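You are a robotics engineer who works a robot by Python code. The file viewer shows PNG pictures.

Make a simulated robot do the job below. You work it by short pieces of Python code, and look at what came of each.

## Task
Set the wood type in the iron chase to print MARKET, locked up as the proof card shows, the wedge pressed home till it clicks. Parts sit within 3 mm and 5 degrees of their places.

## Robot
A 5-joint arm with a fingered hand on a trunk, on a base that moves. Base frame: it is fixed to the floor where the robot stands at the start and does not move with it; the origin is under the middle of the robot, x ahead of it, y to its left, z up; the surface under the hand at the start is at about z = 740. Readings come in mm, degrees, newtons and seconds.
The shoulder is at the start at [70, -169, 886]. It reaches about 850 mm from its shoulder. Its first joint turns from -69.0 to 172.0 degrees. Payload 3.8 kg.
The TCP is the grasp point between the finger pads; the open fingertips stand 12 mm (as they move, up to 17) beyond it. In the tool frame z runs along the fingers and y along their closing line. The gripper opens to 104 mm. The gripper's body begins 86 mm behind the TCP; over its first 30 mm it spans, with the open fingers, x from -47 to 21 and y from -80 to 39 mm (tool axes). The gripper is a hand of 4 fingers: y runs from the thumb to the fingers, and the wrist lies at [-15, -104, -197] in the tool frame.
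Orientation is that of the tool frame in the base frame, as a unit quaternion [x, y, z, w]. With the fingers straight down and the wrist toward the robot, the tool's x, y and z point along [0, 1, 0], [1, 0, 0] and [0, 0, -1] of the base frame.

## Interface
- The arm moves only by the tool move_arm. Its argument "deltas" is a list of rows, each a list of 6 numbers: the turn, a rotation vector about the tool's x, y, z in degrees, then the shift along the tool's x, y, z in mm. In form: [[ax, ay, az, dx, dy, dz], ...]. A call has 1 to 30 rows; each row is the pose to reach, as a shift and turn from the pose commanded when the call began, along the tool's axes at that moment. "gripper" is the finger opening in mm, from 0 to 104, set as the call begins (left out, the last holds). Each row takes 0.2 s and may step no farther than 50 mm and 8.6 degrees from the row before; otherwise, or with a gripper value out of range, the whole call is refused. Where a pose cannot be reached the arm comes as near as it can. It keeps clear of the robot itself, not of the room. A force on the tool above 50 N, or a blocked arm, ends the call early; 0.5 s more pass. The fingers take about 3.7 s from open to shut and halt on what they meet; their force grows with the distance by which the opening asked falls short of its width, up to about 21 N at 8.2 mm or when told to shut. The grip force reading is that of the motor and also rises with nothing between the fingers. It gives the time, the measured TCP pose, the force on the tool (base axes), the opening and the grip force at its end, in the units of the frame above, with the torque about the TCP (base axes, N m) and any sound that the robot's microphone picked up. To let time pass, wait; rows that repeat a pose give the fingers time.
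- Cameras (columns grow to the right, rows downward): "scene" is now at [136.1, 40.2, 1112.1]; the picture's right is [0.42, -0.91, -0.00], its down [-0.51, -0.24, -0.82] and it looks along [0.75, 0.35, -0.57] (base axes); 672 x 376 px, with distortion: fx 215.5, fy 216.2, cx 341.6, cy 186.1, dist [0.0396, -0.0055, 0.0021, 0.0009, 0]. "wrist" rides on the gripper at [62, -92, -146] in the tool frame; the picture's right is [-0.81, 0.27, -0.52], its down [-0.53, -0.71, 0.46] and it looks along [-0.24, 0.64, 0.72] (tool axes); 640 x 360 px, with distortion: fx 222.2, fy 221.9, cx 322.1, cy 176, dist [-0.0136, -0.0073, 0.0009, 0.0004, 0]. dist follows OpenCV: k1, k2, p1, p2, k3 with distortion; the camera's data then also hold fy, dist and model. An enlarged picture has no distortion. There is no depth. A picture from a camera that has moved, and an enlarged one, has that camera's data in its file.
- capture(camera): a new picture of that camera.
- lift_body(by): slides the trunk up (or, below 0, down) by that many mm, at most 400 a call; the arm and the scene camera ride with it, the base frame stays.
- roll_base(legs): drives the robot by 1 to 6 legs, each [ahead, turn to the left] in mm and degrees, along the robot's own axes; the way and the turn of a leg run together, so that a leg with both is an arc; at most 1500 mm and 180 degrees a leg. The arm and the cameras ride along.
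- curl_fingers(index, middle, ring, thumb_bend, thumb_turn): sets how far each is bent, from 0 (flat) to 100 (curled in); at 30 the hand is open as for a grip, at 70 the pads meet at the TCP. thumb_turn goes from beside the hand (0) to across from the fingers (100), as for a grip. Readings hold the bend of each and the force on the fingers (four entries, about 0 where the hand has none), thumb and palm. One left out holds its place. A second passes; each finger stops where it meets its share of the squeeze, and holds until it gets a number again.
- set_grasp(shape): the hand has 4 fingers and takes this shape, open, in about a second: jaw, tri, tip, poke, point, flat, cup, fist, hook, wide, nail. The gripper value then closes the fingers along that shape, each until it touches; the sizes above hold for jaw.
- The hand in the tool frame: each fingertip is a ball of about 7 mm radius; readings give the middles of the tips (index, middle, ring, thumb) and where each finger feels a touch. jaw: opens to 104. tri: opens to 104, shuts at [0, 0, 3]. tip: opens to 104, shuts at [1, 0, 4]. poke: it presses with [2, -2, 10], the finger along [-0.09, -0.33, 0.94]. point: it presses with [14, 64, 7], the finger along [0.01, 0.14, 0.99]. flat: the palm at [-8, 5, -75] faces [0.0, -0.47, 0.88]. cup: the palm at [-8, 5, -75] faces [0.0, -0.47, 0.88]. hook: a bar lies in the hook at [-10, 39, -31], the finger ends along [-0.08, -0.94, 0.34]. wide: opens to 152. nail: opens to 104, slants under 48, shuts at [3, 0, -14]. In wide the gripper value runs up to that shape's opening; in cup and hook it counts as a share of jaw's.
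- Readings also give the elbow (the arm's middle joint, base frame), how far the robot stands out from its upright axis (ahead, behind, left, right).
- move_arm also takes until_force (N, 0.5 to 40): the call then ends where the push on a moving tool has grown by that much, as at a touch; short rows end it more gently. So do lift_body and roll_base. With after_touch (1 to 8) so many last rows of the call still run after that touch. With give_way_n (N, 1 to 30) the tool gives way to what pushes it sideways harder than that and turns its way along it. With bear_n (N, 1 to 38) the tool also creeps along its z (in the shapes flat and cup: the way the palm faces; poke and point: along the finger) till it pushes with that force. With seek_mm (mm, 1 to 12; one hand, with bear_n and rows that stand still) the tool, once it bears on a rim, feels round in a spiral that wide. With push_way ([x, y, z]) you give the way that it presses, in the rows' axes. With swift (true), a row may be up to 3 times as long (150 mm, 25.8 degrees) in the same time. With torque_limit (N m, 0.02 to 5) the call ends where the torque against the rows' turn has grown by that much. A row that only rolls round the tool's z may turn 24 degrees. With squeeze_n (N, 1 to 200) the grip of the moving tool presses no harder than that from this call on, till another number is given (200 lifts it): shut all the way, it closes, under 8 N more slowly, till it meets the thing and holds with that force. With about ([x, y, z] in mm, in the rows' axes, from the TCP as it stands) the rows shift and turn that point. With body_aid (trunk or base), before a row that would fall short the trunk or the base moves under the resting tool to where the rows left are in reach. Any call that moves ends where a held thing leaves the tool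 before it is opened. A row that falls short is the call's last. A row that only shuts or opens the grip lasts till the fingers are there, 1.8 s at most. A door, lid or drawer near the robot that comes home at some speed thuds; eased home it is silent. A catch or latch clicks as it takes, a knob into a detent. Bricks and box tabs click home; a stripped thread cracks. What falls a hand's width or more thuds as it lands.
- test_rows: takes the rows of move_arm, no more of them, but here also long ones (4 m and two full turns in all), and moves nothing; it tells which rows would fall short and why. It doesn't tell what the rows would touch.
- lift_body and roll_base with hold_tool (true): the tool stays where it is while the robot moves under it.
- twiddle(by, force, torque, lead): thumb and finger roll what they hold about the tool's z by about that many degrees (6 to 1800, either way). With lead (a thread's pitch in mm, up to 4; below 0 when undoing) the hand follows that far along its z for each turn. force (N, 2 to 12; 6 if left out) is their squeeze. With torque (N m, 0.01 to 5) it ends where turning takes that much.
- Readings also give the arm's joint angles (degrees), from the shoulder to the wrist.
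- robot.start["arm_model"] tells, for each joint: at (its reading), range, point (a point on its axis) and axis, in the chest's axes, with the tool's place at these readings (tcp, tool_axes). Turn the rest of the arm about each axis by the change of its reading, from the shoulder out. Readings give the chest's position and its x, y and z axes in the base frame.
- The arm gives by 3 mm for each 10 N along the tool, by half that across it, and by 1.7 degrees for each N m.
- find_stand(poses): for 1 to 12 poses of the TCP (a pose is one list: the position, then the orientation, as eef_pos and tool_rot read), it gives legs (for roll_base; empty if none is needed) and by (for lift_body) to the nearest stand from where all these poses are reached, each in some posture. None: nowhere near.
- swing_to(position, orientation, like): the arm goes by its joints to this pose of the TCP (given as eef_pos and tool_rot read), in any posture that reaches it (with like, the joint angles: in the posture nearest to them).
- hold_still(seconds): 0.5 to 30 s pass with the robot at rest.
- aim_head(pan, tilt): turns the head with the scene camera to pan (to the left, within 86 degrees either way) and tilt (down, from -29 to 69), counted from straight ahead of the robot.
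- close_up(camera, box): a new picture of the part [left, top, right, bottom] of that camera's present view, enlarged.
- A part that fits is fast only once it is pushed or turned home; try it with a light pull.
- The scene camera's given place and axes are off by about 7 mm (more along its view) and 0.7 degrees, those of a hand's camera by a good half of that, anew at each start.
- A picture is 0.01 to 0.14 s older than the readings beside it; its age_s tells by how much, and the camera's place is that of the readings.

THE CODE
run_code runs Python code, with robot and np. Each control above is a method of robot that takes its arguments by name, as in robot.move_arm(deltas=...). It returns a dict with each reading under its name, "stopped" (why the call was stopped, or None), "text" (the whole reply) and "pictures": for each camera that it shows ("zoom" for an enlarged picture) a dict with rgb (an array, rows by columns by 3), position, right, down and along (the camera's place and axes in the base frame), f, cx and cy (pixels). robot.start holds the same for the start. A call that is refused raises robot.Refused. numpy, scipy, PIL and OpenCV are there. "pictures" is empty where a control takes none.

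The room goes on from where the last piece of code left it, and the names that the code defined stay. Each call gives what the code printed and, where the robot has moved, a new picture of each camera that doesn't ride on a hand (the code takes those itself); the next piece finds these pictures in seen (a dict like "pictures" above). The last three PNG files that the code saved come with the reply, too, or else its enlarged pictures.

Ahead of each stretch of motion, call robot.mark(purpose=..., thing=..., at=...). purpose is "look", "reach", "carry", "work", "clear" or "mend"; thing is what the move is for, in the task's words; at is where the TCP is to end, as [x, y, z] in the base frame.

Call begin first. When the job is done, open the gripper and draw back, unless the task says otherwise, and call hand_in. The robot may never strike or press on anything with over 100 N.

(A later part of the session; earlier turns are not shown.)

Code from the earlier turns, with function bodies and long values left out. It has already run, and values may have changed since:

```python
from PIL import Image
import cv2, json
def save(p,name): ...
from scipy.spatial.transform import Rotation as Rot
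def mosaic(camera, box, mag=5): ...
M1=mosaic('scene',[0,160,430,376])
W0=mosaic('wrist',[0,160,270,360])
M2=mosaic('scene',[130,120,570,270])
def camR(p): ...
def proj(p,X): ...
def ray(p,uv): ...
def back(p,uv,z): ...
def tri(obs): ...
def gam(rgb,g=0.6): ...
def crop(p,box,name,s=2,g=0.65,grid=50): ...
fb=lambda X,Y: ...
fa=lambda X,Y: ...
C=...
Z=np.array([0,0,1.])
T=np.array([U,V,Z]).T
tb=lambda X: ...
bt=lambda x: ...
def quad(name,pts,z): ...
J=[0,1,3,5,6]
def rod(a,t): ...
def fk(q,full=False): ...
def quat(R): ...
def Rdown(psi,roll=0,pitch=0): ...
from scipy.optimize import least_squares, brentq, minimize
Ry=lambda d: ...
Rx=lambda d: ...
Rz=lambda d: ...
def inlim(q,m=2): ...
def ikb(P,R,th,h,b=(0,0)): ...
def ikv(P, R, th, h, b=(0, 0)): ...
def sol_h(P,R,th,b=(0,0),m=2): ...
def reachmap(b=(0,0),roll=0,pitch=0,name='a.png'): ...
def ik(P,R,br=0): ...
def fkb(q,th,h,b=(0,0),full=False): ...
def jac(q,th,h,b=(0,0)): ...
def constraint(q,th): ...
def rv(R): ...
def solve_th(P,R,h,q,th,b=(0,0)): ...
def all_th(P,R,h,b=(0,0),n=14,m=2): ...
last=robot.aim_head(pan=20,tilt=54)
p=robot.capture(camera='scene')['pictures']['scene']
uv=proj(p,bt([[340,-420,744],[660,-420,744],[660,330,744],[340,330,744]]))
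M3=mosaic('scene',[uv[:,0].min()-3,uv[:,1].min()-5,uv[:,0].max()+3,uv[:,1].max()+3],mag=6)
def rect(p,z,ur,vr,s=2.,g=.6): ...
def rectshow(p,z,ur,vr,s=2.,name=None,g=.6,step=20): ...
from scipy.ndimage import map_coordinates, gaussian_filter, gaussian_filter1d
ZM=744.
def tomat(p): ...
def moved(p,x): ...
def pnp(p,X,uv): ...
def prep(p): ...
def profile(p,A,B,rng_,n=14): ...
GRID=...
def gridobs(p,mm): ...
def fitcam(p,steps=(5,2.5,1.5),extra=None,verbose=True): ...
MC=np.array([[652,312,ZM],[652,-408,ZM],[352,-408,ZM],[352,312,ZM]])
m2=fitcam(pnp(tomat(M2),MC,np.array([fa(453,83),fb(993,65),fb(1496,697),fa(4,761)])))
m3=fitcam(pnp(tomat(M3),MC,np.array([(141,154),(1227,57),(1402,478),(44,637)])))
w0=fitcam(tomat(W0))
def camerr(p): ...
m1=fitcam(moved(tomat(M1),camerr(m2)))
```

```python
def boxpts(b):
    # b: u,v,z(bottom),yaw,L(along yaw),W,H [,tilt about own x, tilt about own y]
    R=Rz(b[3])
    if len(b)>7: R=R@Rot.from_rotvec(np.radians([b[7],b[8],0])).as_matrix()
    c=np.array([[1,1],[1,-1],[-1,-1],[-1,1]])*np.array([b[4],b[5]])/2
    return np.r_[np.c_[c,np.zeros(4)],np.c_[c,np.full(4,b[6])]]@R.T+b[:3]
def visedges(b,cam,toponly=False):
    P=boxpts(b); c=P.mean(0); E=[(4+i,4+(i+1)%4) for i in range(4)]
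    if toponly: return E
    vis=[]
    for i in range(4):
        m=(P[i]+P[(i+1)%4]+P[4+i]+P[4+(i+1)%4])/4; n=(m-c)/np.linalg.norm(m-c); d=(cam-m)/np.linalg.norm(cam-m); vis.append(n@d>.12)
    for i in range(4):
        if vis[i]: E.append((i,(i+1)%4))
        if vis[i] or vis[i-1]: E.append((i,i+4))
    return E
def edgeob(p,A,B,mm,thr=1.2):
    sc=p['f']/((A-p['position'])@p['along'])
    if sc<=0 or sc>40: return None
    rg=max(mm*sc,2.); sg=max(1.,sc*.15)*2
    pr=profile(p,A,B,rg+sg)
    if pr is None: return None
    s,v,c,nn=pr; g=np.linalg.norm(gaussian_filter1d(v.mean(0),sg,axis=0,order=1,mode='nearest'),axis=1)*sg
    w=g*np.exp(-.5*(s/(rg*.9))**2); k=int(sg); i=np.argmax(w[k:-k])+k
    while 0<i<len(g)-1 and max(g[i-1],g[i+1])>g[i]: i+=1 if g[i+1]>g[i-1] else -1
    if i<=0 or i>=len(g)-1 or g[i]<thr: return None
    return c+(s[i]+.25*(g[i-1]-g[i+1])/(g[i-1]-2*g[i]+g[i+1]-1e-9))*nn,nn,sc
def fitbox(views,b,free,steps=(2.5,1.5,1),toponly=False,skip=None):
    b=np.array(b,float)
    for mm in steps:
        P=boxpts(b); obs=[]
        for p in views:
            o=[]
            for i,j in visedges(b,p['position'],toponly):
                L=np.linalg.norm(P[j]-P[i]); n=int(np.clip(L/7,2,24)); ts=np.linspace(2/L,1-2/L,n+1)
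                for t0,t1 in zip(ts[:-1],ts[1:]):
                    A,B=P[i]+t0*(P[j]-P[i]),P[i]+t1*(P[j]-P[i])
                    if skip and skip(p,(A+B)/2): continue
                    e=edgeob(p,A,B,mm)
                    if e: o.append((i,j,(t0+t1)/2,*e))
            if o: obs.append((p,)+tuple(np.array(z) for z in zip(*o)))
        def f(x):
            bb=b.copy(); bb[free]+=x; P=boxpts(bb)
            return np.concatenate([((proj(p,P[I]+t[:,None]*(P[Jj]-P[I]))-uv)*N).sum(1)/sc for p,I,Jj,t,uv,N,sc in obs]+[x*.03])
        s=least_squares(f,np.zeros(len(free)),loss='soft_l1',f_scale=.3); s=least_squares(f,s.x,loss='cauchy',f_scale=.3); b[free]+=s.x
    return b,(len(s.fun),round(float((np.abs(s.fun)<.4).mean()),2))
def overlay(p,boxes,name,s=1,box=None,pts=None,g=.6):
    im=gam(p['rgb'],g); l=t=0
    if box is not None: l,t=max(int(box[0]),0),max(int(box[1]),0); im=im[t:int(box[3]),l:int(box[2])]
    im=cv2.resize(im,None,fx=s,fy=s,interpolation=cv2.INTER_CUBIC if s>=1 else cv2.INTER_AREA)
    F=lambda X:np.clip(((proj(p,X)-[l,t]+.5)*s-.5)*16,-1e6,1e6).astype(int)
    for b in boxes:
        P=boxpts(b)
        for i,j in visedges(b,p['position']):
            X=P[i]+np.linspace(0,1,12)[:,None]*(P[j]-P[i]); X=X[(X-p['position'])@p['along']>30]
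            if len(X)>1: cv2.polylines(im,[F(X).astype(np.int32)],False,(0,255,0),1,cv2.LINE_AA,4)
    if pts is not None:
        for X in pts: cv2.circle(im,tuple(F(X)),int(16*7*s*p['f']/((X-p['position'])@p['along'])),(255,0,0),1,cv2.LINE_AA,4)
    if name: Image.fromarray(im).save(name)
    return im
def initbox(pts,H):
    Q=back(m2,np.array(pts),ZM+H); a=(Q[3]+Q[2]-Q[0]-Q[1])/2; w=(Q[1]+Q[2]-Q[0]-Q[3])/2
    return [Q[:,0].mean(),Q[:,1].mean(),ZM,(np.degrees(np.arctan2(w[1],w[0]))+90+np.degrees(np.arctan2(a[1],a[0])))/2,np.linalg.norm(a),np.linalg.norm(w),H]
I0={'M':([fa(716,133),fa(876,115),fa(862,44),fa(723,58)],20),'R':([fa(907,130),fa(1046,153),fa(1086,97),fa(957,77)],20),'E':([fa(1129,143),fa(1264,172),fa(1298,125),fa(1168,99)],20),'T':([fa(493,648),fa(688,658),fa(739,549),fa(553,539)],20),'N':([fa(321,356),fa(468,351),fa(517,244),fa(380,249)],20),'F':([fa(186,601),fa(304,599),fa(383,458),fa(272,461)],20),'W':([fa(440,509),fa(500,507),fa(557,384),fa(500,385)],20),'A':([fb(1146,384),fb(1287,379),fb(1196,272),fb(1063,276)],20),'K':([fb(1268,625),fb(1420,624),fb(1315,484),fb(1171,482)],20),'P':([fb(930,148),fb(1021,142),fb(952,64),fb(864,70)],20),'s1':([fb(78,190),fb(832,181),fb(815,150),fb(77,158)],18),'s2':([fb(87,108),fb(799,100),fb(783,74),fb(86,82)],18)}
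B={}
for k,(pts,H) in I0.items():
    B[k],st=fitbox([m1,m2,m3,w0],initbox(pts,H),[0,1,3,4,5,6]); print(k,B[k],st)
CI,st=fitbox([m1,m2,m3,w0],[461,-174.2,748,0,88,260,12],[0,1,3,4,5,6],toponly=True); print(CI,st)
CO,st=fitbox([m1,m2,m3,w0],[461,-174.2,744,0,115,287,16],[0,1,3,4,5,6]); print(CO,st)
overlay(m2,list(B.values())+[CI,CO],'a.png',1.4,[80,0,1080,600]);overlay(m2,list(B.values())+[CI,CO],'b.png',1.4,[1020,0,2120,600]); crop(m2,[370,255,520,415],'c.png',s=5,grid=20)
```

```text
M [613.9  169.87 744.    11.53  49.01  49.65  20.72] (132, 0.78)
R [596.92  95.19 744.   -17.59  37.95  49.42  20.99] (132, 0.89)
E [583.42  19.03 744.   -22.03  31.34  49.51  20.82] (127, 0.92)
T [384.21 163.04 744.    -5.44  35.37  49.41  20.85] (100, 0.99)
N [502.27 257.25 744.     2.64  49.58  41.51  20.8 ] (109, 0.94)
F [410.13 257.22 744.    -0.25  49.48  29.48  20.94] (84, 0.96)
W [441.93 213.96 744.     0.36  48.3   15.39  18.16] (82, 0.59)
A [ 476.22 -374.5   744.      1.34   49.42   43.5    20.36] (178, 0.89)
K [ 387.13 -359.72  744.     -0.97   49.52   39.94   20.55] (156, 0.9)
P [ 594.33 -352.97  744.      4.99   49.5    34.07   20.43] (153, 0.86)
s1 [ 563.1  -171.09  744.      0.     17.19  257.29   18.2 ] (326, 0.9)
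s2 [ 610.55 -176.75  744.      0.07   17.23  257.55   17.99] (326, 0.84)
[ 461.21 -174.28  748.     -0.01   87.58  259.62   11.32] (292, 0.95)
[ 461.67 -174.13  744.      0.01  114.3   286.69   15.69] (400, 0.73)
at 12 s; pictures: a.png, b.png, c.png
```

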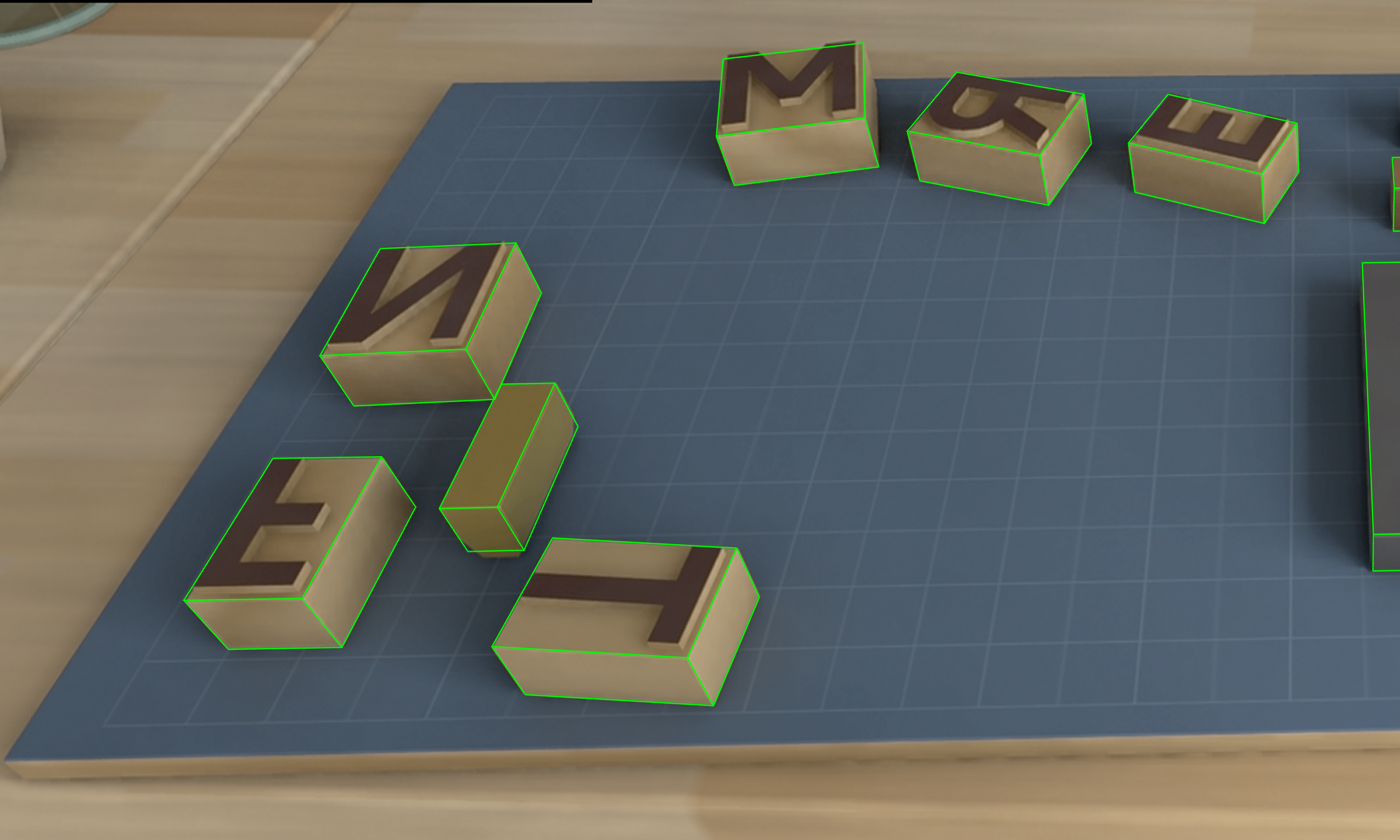

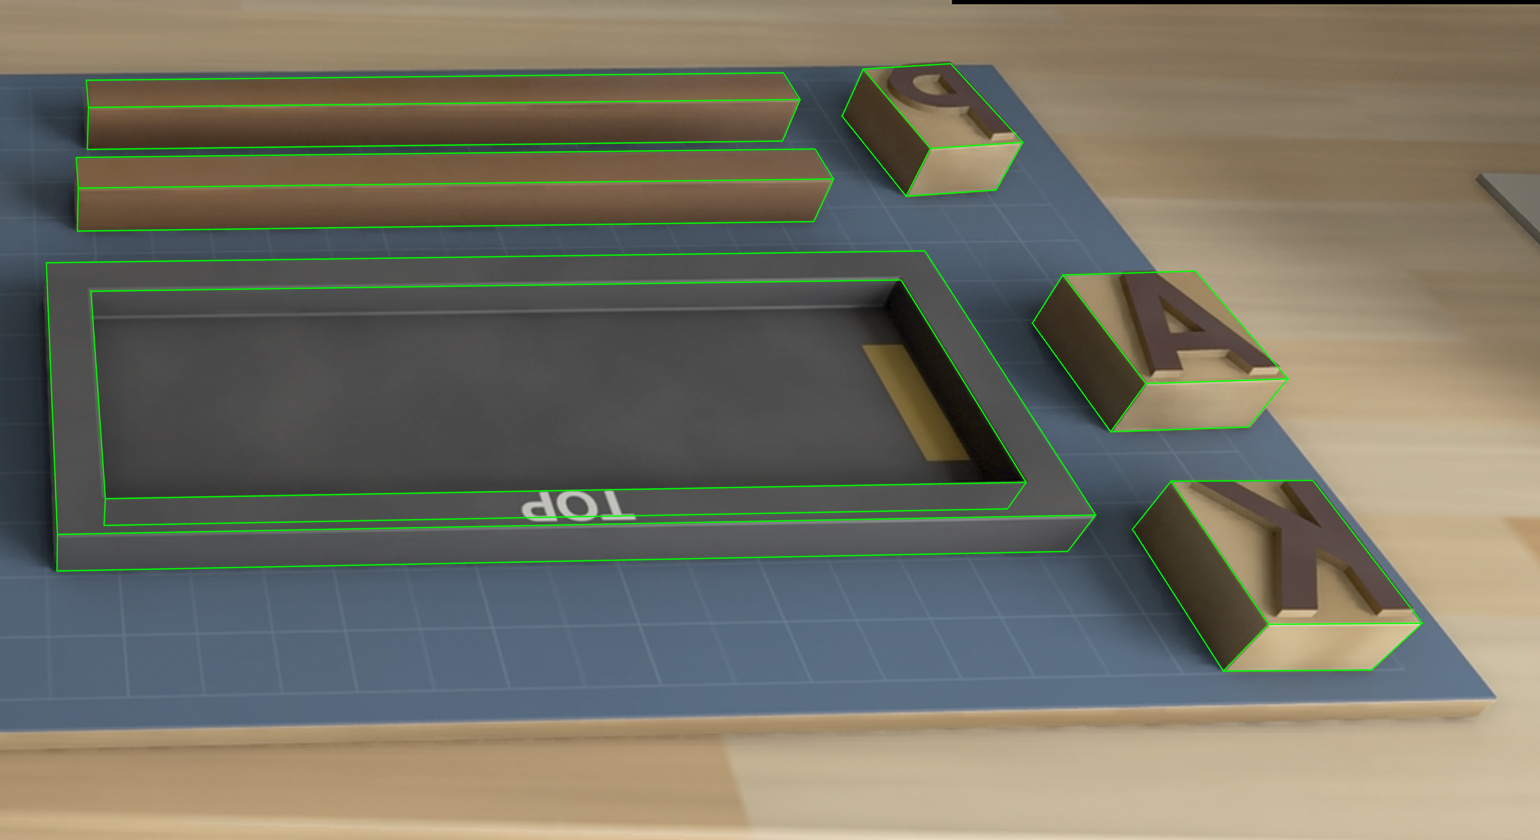

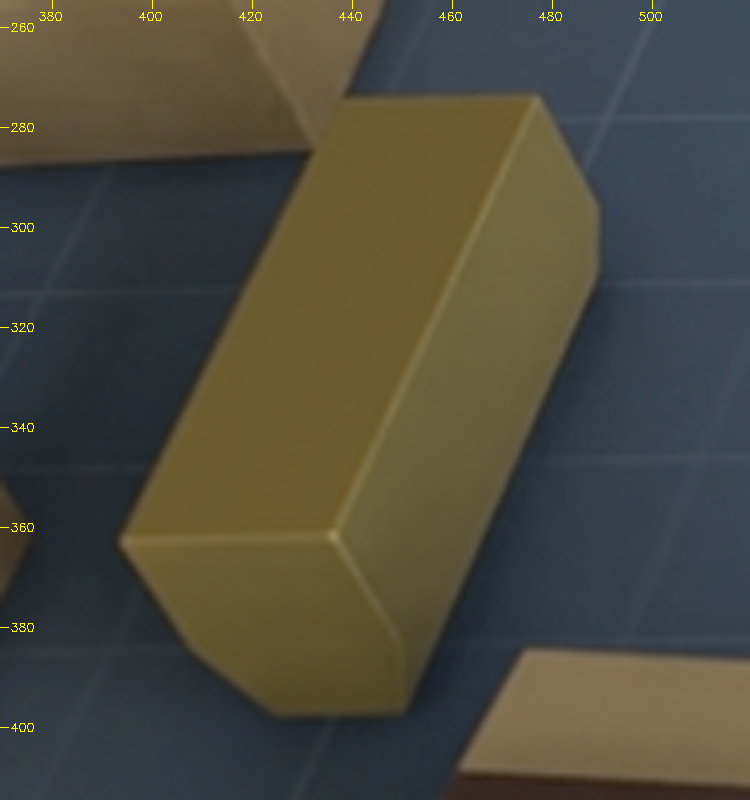

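```python
def pose(r=None):
    r=r or last; return np.array(r['eef_pos']),Rot.from_quat(r['tool_rot']).as_matrix()
def qnow(): return np.array(last['joint angles'])[J]
def stand():
    c=last['chest position']; a=last['chest axes'][0]; return np.degrees(np.arctan2(a[1],a[0])),c[2],(c[0],c[1])
def brief(r=None):
    r=r or last; P,R=pose(r); Pm,Rm=b2m(P,R); th,h,b=stand()
    print('t',r['time'],'stop',r['stopped'],'| mat',Pm,'ypr',ypr(Rm),'q',qnow(),'th',round(th-26.5,1),'h',h,'b',b,'\n   F',tb(r['ft_force']),'w',r['width'],'g',r['grip_force'],'ff',r['finger forces'],'tips',r['fingertips'],{k:v for k,v in r.items() if k not in KEYS})
KEYS=set(robot.start.keys())|{'pictures','text'}
def ypr(R):
    ps=np.degrees(np.arctan2(R[1,1],R[0,1])); e=Rot.from_matrix(Rdown(0).T@R).as_euler('ZYX',degrees=True); return np.array([-e[0],e[1],e[2]])
MR,Mt=T.copy(),np.zeros(3)   # mat -> base readings
def m2b(P,R): return MR@P+Mt,MR@R
def b2m(P,R): return MR.T@(P-Mt),MR.T@R
cmd=pose()
def rows_of(path,c=None):
    P0,R0_=c or cmd; return [[float(x) for x in np.r_[rv(R0_.T@R),R0_.T@(P-P0)]] for P,R in path]
def run(path,**kw):
    global last,cmd
    last=robot.move_arm(deltas=rows_of(path),**kw); cmd=path[-1]
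    P,R=pose(); e=np.linalg.norm(P-cmd[0]); a=np.linalg.norm(rv(R.T@cmd[1]))
    print('off',tb(P-cmd[0]),rv(cmd[1].T@R),[l for l in last['text'].split('\n') if l.split(':')[0] not in KEYS])
    if last['stopped'] or e>4 or a>2: cmd=pose()
    brief(); return last
def ease(n): 
    t=np.arange(1,n+1)/n; return .5*t+.5*(3*t*t-2*t**3)
def sample(fn,mm=35,deg=7):
    for n in range(1,90):
        path=[fn(s) for s in ease(n)]; pp=[fn(0)]+path
        if all(np.linalg.norm(a[0]-b[0])<mm and np.linalg.norm(rv(a[1].T@b[1]))<deg for a,b in zip(pp[:-1],pp[1:])): return path
def jpath(q1,h1=None,end=None,**kw):
    th,h,b=stand(); q0=qnow(); h1=h if h1 is None else h1
    Pa,Ra=fkb(q0,th,h,b); Pb,Rb=fkb(q1,th,h1,b); end=end or (Pb,Rb)
    def fn(s):
        P,R=fkb(q0+s*(q1-q0),th,h+s*(h1-h),b)
        return P+(1-s)*(cmd[0]-Pa)+s*(end[0]-Pb),R@Rot.from_rotvec(np.radians((1-s)*rv(Ra.T@cmd[1])+s*rv(Rb.T@end[1]))).as_matrix()
    return sample(fn,**kw)
def lpath(end,start=None,**kw):
    a=start or cmd
    return sample(lambda s:(a[0]+s*(end[0]-a[0]),a[1]@Rot.from_rotvec(np.radians(s*rv(a[1].T@end[1]))).as_matrix()),**kw)
th,h,b=stand()
tgt=(np.array([563,-154.6,840.]),Rdown(0)); q1,e=ikb(*tgt,th,h,b); print(q1,e)
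path=jpath(q1,end=tgt,mm=45); print(len(path)); print(np.array([p[0] for p in path])[::3])
print(robot.test_rows(deltas=rows_of(path))['text'])
```

```text
[ 15.69  -0.01  99.88 -78.56  -0.  ] -0.009841672699959975
23
[[ 597.54 -134.75 1516.95]
 [ 650.83 -136.   1449.47]
 [ 701.62 -138.15 1348.98]
 [ 729.42 -141.26 1225.37]
 [ 722.83 -145.01 1097.02]
 [ 684.46 -148.79  984.29]
 [ 629.08 -151.96  901.02]
 [ 576.6  -154.12  850.35]]
every row is in reach
fingertips at the last pose, as now bent (base frame): [[621.0, -148.0, 836.0], [622.0, -165.0, 835.0], [622.0, -182.0, 839.0], [504.0, -154.0, 837.0]]
at 12 s; pictures: scene
```

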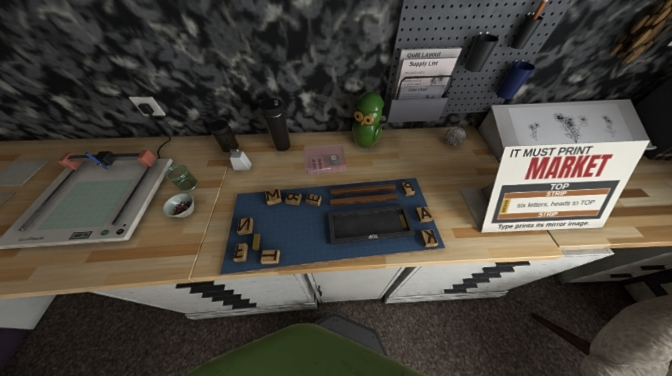

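```python
robot.mark(purpose='reach',thing='first strip',at=[float(x) for x in bt([563,-155,760])])
last=robot.set_grasp(shape='tri'); brief()
run(path,gripper=32)
def wview(box=[0,40,420,360],mag=2.2):
    return mosaic('wrist',box,mag)
W1=wview(); W1['pose']=pose(); W1['tips']=last['fingertips']
last=robot.roll_base(legs=[[0,26.5]]); cmd=pose(); print(last['text']); brief()
last=robot.aim_head(pan=-15,tilt=54)
W2=wview(); W2['pose']=pose(); W2['tips']=last['fingertips']
Image.fromarray(gam(W1['rgb'])).save('a.png');Image.fromarray(gam(W2['rgb'])).save('b.png')
```

```text
t 13.2 stop None | mat [ 461.82 -380.55 1531.8 ] ypr [-26.5   0.    0. ] q [ 127.8   -1.9   24.4 -115.1    1.9] th -26.5 h 1260.3 b (-0.3, -0.2) 
   F [-0.36 -0.72 -0.3 ] w 102.0 g 0.0 ff [0.0, 0.0, 0.1, 0.1, 0.0, 0.0] tips [[8.7, 57.4, 3.0], [-8.5, 59.5, 3.5], [-25.0, -7.2, -51.2], [-0.5, -58.2, 1.1]] {}
off [ 0.09  0.18 -0.6 ] [0.16 0.16 0.4 ] ["joints allow a turn about the tool's z of: [0.0, 0.0]"]
t 18.3 stop None | mat [ 434.96 -389.39  839.4 ] ypr [-26.91   0.16   0.16] q [ 15.6   0.  100.  -78.7   0.3] th -26.5 h 1260.3 b (-0.5, -0.2) 
   F [ 0.18 -0.31  1.  ] w 31.4 g 0.1 ff [0.0, 0.1, 0.0, 0.0, 0.1, 0.1] tips [[9.9, 23.1, 3.8], [-8.9, 23.5, 2.8], [-25.2, -7.6, -54.9], [0.4, -24.1, 3.4]] {"joints allow a turn about the tool's z of": [0.0, 0.0]}
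time: 20.2
eef_pos: [574.2, 108.4, 839.7]
tool_rot: [0.53, 0.848, 0.0, 0.0]
ft_force: [0.2, 0.9, 0.2]
moment: [0.01, 0.02, 0.02]
width: 31.4
grip_force: 0.1
shape: tri
bend: [58.0, 58.0, 95.0, 58.0, 100.0]
finger forces: [0.0, 0.1, 0.0, 0.0, 0.0, 0.0]
fingertips: [[9.9, 23.1, 3.8], [-8.9, 23.5, 2.8], [-25.2, -7.6, -54.9], [0.4, -24.1, 3.4]]
joint angles: [15.7, 0.0, 0.0, 99.8, 0.0, -78.6, 0.0]
elbow: [246.1, -70.6, 940.8]
trunk travel left (down, up): [-713.0, 227.0]
robot x, y, heading: [-0.4, 2.2, 26.2]
stands out: [624.0, 272.0, 309.0, 309.0]
chest position: [-0.9, 0.5, 1259.4]
chest axes: [[0.8984, 0.4392, 0.0001], [-0.4392, 0.8984, 0.0004], [0.0001, -0.0004, 1.0]]
head pan, tilt: [20.0, 54.1]
t 20.2 stop None | mat [ 562.24 -159.2   839.7 ] ypr [-0.51  0.    0.  ] q [ 15.7   0.   99.8 -78.6   0. ] th -0.4 h 1259.4 b (-0.9, 0.5) 
   F [0.58 0.72 0.2 ] w 31.4 g 0.1 ff [0.0, 0.1, 0.0, 0.0, 0.0, 0.0] tips [[9.9, 23.1, 3.8], [-8.9, 23.5, 2.8], [-25.2, -7.6, -54.9], [0.4, -24.1, 3.4]] {}
at 22 s; pictures: scene, a.png, b.png
```

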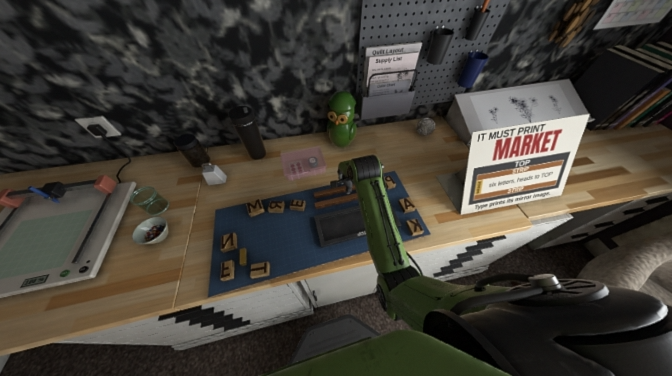

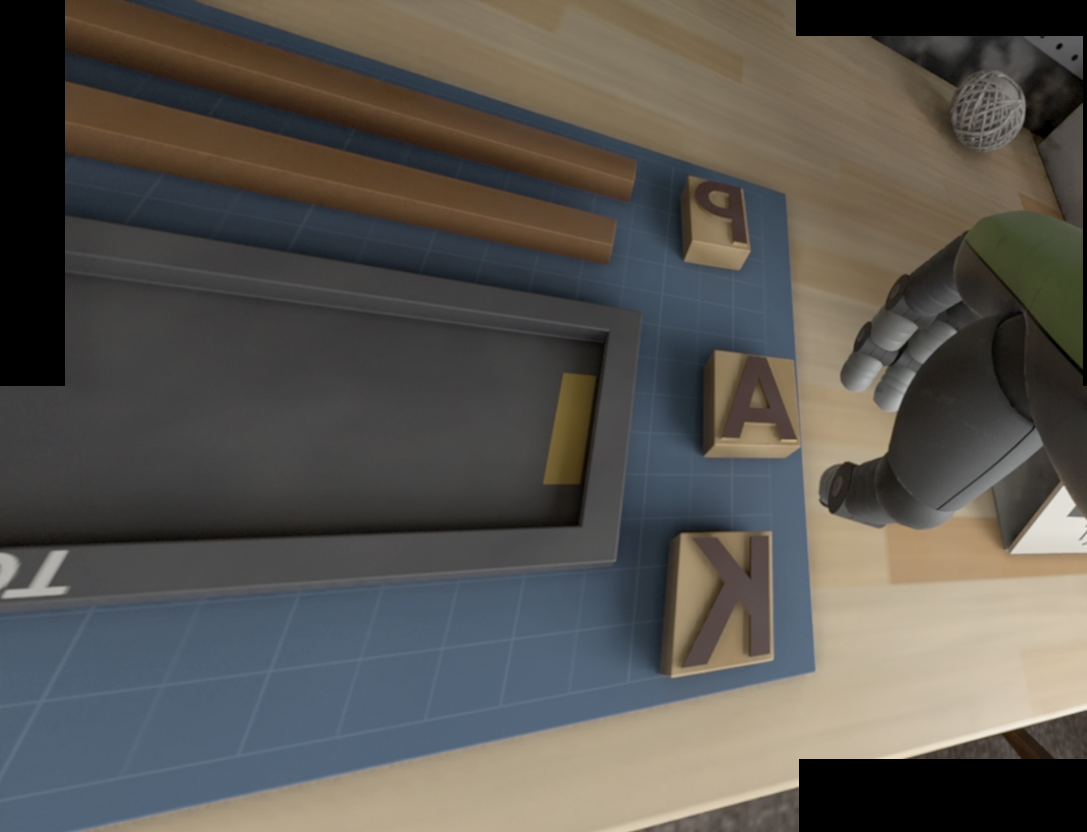

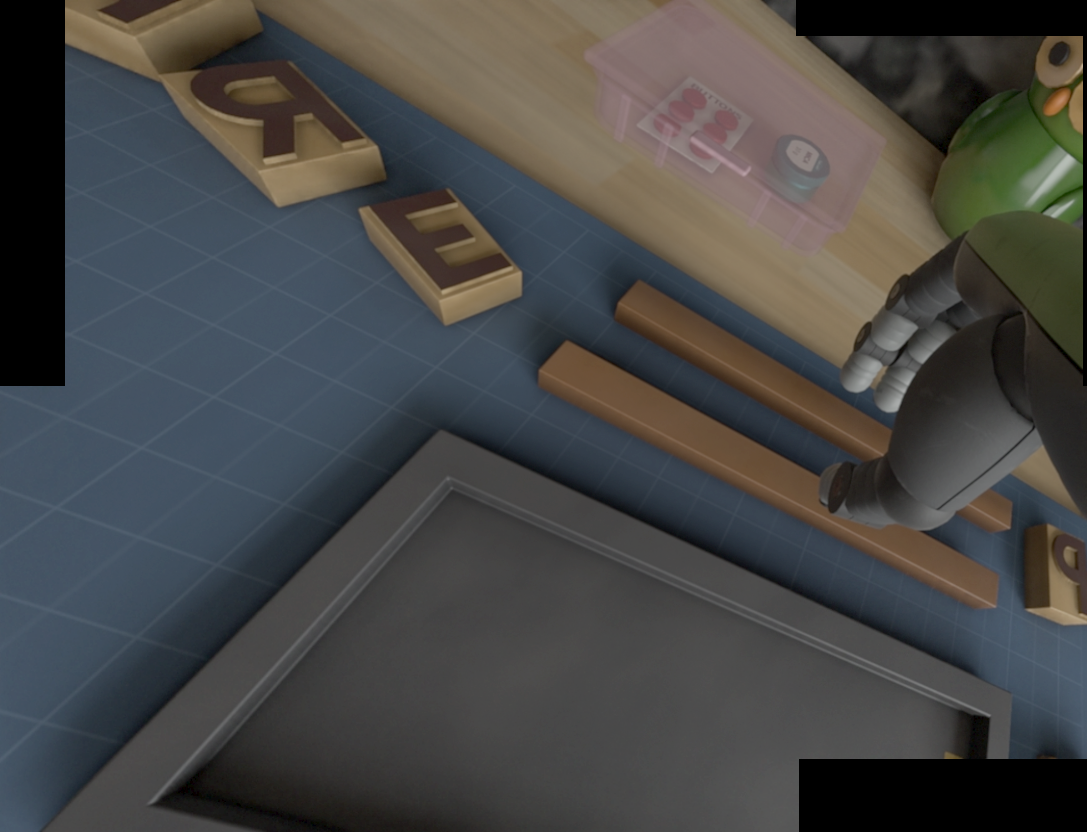

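```python
def chaseobs(p,mm):
    o=[]
    for b in (CI,CO):
        P=boxpts(b)
        for i,j in visedges(b,p['position'],True):
            L=np.linalg.norm(P[j]-P[i]); ts=np.linspace(2/L,1-2/L,int(L/14)+1)
            for t0,t1 in zip(ts[:-1],ts[1:]):
                A,Bq=P[i]+t0*(P[j]-P[i]),P[i]+t1*(P[j]-P[i]); e=edgeob(p,A,Bq,mm)
                if e: o.append(((A+Bq)/2,*e))
    return o
w1=fitcam(moved(tomat(W1),camerr(w0))); w2=fitcam(moved(tomat(W2),camerr(w0)))
def sview(ur=(345,660),vr=(-415,120),mag=6):
    p=robot.capture(camera='scene')['pictures']['scene']
    uv=proj(moved(tomat(p),SE),np.array([[u,v,750] for u in ur for v in vr]))
    M=mosaic('scene',[uv[:,0].min(),uv[:,1].min(),uv[:,0].max(),uv[:,1].max()],mag=mag); M['pose']=pose(); M['tips']=last['fingertips']
    return fitcam(moved(tomat(M),SE))
SE=camerr(m3); m4=sview()
for m in (w0,w1,w2,m3,m4): print(camerr(m))
def tipsm(p): 
    P,R=b2m(*p['pose']); return np.array(p['tips'])@R.T+P
overlay(m4,[B['s1'],B['s2']],'a.png',1.6,pts=tipsm(m4)[[0,1,3]])
z=robot.close_up(camera='wrist',box=[270,150,400,260])['pictures']['zoom']; P,R=pose()
overlay(z,[],'b.png',2,pts=(np.array(last['fingertips'])@R.T+P)[[0,1,3]]); print(R.T@(z['position']-P))
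```

```text
fit 94 med 0.14 inl 0.94 pos [ 379.53 -291.17  986.22] d [-0.94 -0.24 -0.38] [-0.06  0.17 -0.22]
fit 157 med 0.17 inl 0.95 pos [467.95 -97.27 985.33] d [-2.67 -2.86  0.13] [ 0.03 -0.23 -0.31]
fit 277 med 0.13 inl 0.94 pos [ 132.21  -16.48 1443.32] d [  6.92   4.75 -13.58] [-0.81 -0.5  -0.33]
[ 0.21  1.15 -1.48 -0.07  0.07  0.28]
[ 0.12  1.03 -0.03 -0.25  0.13  0.04]
[ 1.67  3.37 -1.1   0.04  0.24  0.3 ]
[-5.37  3.92 14.09  0.72  0.69 -0.11]
[-6.42  3.61 14.17  0.7   0.72 -0.11]
[  64.06  -92.59 -145.3 ]
at 22 s; pictures: a.png, b.png
```

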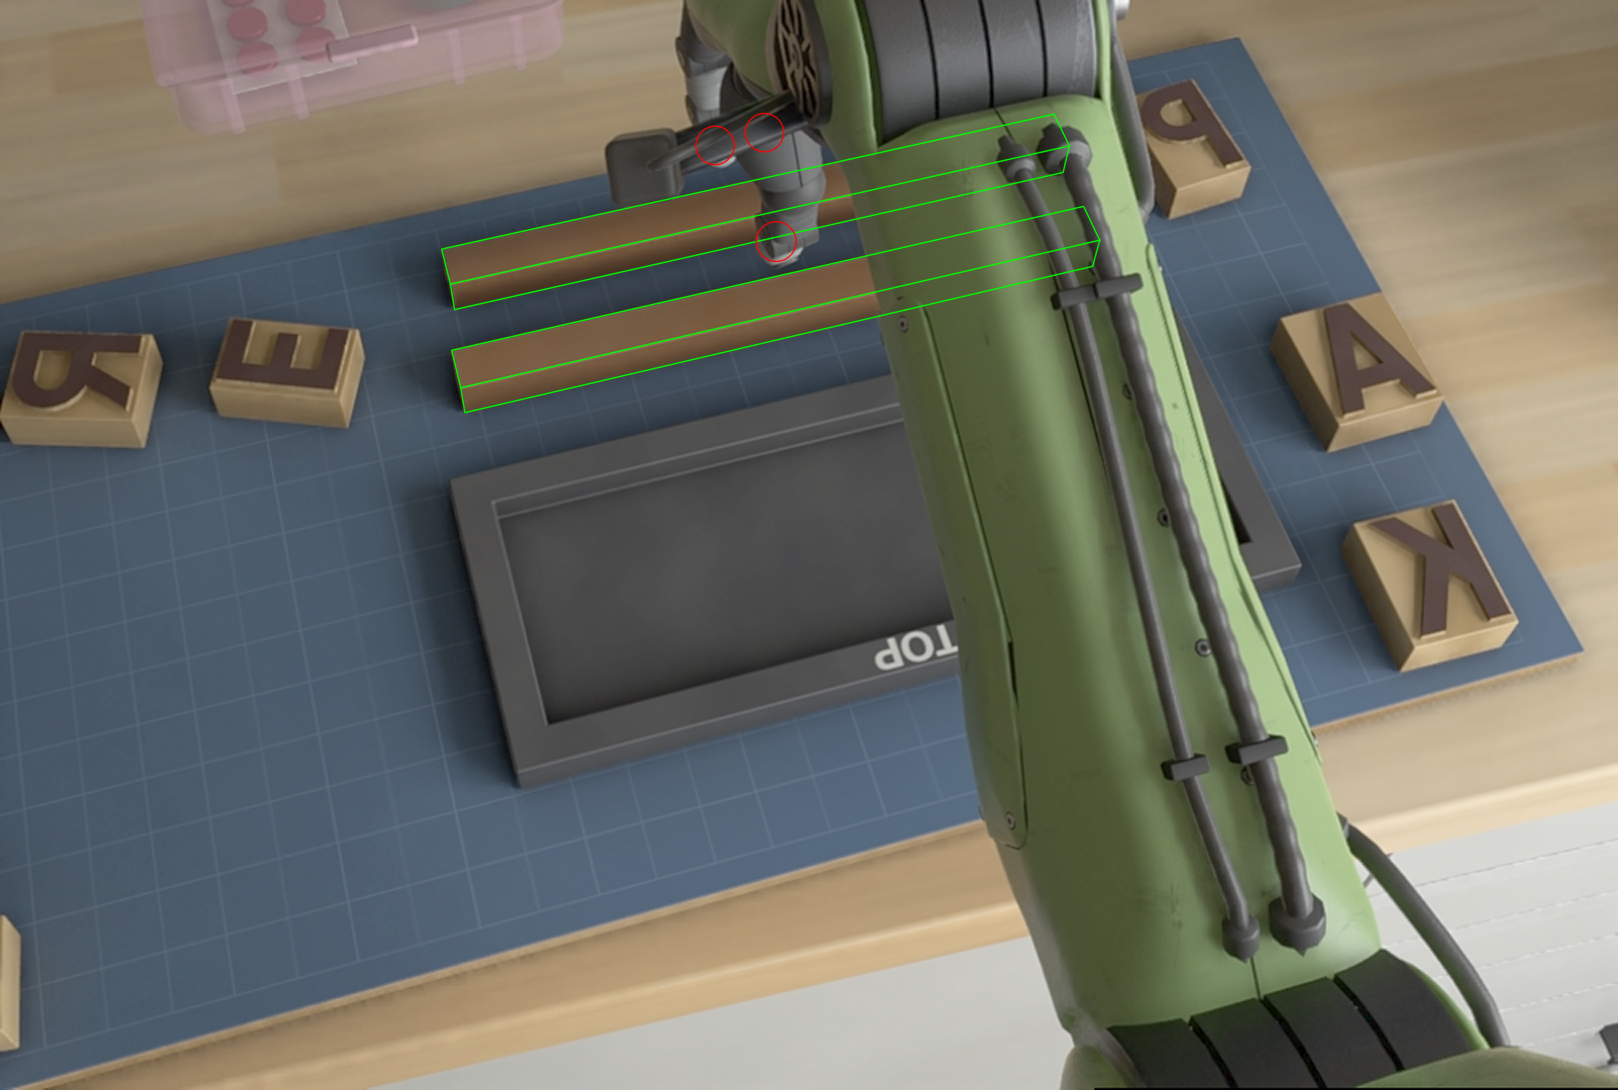

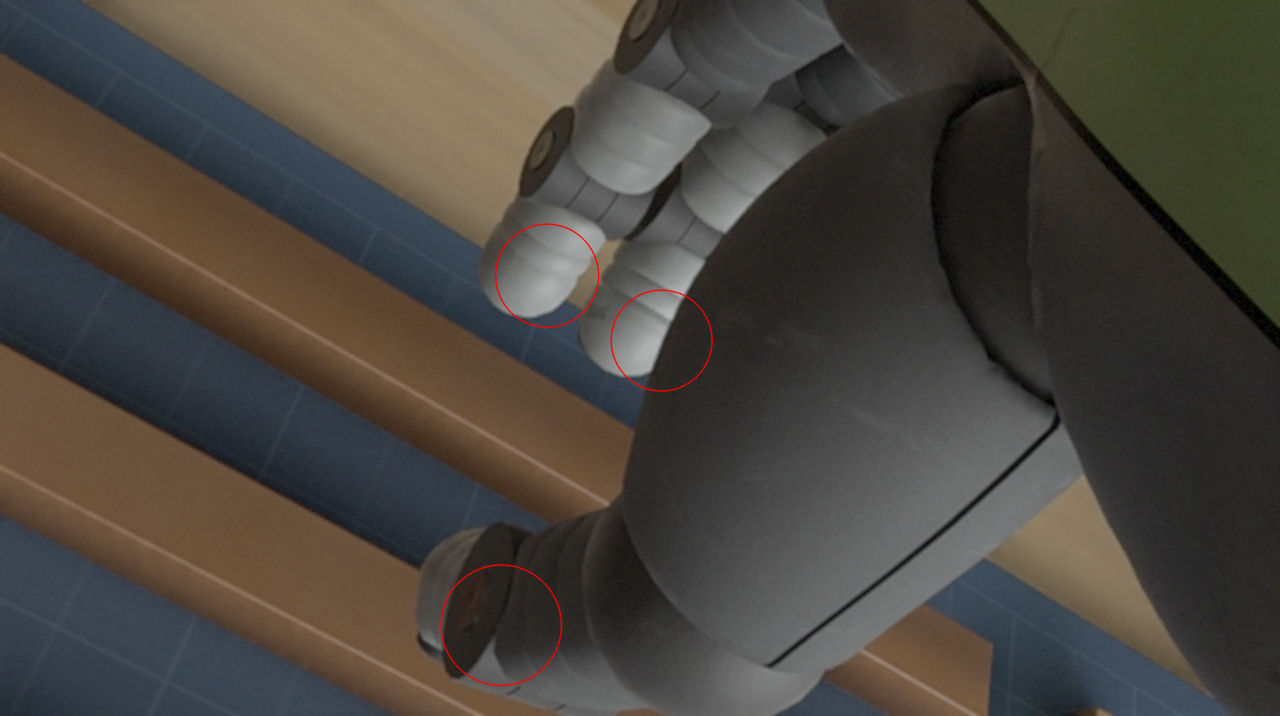

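```python
WV=[w0,w1,w2]; SV=[m1,m2,m3,m4]
def calib(verbose=True):
    global MR,Mt,WE,SE
    c0=np.array([461,-174,750.])
    def tf(x):
        R=T@Rz(x[3]); return R,T@(c0+x[:3])-R@c0
    def f(x):
        R,t=tf(x); res=[]
        for views,e,sp,sa in((WV,x[4:10],.8,.15),(SV,x[10:16],1.,.06)):
            for p in views:
                q=moved(p['raw'],e); res+=[(R@p['position']+t-q['position'])/sp,rv(R@camR(p)@camR(q).T)/sa]
        res+=[x[4:7]/2.5,x[7:10]/.3,x[10:13]/[4,4,9],x[13:16]/.6,[(x[4]+3.3*x[8]-2.8)/1.,(x[5]-3.3*x[7]-1.)/1.]]
        return np.concatenate(res)
    s=least_squares(f,np.zeros(16),loss='soft_l1',f_scale=2); MR,Mt=tf(s.x); WE,SE=s.x[4:10],s.x[10:16]
    if verbose: print('calib',s.x[:4],'WE',WE,'SE',SE,'rms',np.sqrt((s.fun**2).mean()).round(2))
calib()
def near(Pm,Rm,w=(1,1,4),st=None,q=None,wh=None):
    # nearest reachable pose (position kept); w: weights of pitch, roll, yaw
    P,R=m2b(np.array(Pm,float),Rm); th,h,b=st or stand(); q=qnow() if q is None else q
    def f(x):
        p,r=fkb(x[:5],th,h+(x[5] if wh else 0),b); return np.r_[(p-P)*10,rv(R.T@r)*w,x[5]*(wh or 1)]
    s=least_squares(f,np.r_[q,0]); p,r=fkb(s.x[:5],th,h+(s.x[5] if wh else 0),b)
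    return (P,r),s.x[:5],np.r_[rv(R.T@r),s.x[5]]
tg,q1,e=near([563.1,-158,759.5],Rdown(0)); print(q1,e)
path=lpath(tg,mm=20)
run(path,until_force=6)
def wfit(box=[60,60,450,360],mag=2.6,add=True):
    W=mosaic('wrist',box,mag); W['pose']=pose(); W['tips']=last['fingertips']
    q=tomat(W); r=moved(q['raw'],WE); q['position'],R=b2m(r['position'],Rot.from_matrix(camR(r)).as_matrix()); q['right'],q['down'],q['along']=R.T
    q=fitcam(q,steps=(4,2)); q=fitcam(q,steps=(1,),extra=chaseobs,verbose=False)
    if add: WV.append({k:v for k,v in q.items() if k not in('rgb','G','G32')})
    return q
w=wfit(); overlay(w,[B['s1'],B['s2'],CI],'a.png',1);
```

```text
calib [-2.45  1.56  5.29  0.03] WE [ 2.04  0.92 -6.49 -0.06  0.13  0.18] SE [-6.47  3.14  8.17  0.71  0.67 -0.12] rms 0.68
[ 12.84  -0.21  88.54 -64.4   -0.58] [ 0.   -0.16  0.01  0.  ]
off [-1.13 -0.67  2.31] [-0.32  0.08  0.12] ['touch: [-, [-8.0, 39.0, 0.9], -, -]', "joints allow a turn about the tool's z of: [0.0, 0.0]"]
t 25.1 stop None | mat [ 561.97 -158.67  761.81] ypr [-0.13 -0.07 -0.32] q [ 12.5  -0.2  89.1 -64.3  -0.6] th -0.5 h 1259.9 b (-0.4, -0.1) 
   F [-0.67  0.22  4.8 ] w 31.5 g 0.0 ff [0.0, 4.5, 0.1, 0.0, 0.2, 0.0] tips [[9.9, 23.1, 3.8], [-8.9, 23.5, 2.8], [-25.2, -7.6, -54.9], [0.4, -24.1, 3.4]] {'touch': [None, [-8.0, 39.0, 0.9], None, None], "joints allow a turn about the tool's z of": [0.0, 0.0]}
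fit 72 med 0.16 inl 0.99 pos [464.37 -95.98 912.73] d [-2.4  -2.38  0.93] [ 0.23 -0.15 -0.17]
at 25 s; pictures: scene, a.png
```

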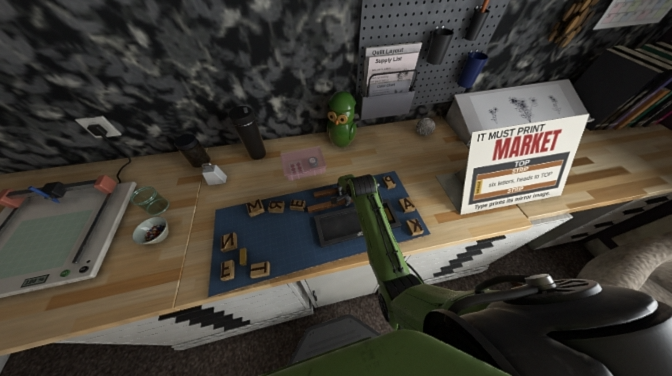

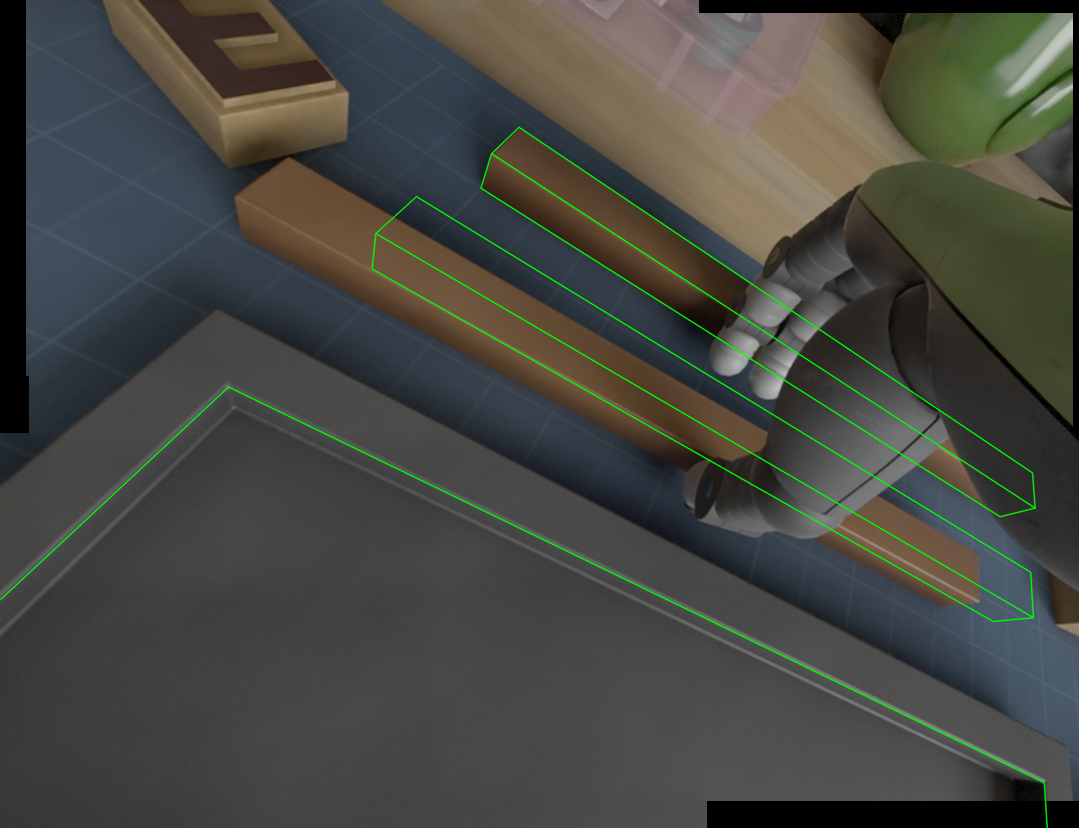

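```python
print(last['text'])
m5=sview(); overlay(m5,[B['s1'],B['s2']],'a.png',1.6,pts=tipsm(m5)[[0,1,3]])
print(back(w,np.array([[235,198],[289,157],[979,602],[979,553]]),762))
z=robot.close_up(camera='wrist',box=[270,150,400,260])['pictures']['zoom']; P,R=pose()
overlay(moved(z,WE),[],'b.png',2,pts=(np.array(last['fingertips'])@R.T+P)[[0,1,3]]);
```

```text
time: 25.1
eef_pos: [570.8, 109.1, 767.1]
tool_rot: [0.527, 0.85, 0.002, 0.002]
ft_force: [-0.7, -0.1, 4.8]
moment: [0.03, -0.16, 0.0]
width: 31.5
grip_force: 0.0
shape: tri
bend: [58.0, 58.0, 95.0, 58.0, 100.0]
finger forces: [0.0, 4.5, 0.1, 0.0, 0.2, 0.0]
fingertips: [[9.9, 23.1, 3.8], [-8.9, 23.5, 2.8], [-25.2, -7.6, -54.9], [0.4, -24.1, 3.4]]
touch: [-, [-8.0, 39.0, 0.9], -, -]
joint angles: [12.5, -0.2, 0.0, 89.1, 0.0, -64.3, -0.6]
elbow: [229.1, -73.7, 936.5]
joints allow a turn about the tool's z of: [0.0, 0.0]
trunk travel left (down, up): [-713.0, 227.0]
robot x, y, heading: [-0.4, 2.2, 26.1]
stands out: [622.0, 272.0, 309.0, 309.0]
chest position: [-0.4, -0.1, 1259.9]
chest axes: [[0.8987, 0.4385, 0.0007], [-0.4385, 0.8987, 0.0], [-0.0006, -0.0003, 1.0]]
head pan, tilt: [-14.9, 54.0]
fit 286 med 0.11 inl 0.95 pos [ 130.87  -16.65 1443.29] d [  6.56   4.32 -13.71] [-0.79 -0.53 -0.33]
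[[ 543.3   -14.93  762.  ]
 [ 561.26  -14.12  762.  ]
 [ 548.85 -271.13  762.  ]
 [ 566.9  -271.2   762.  ]]
at 25 s; pictures: a.png, b.png
```

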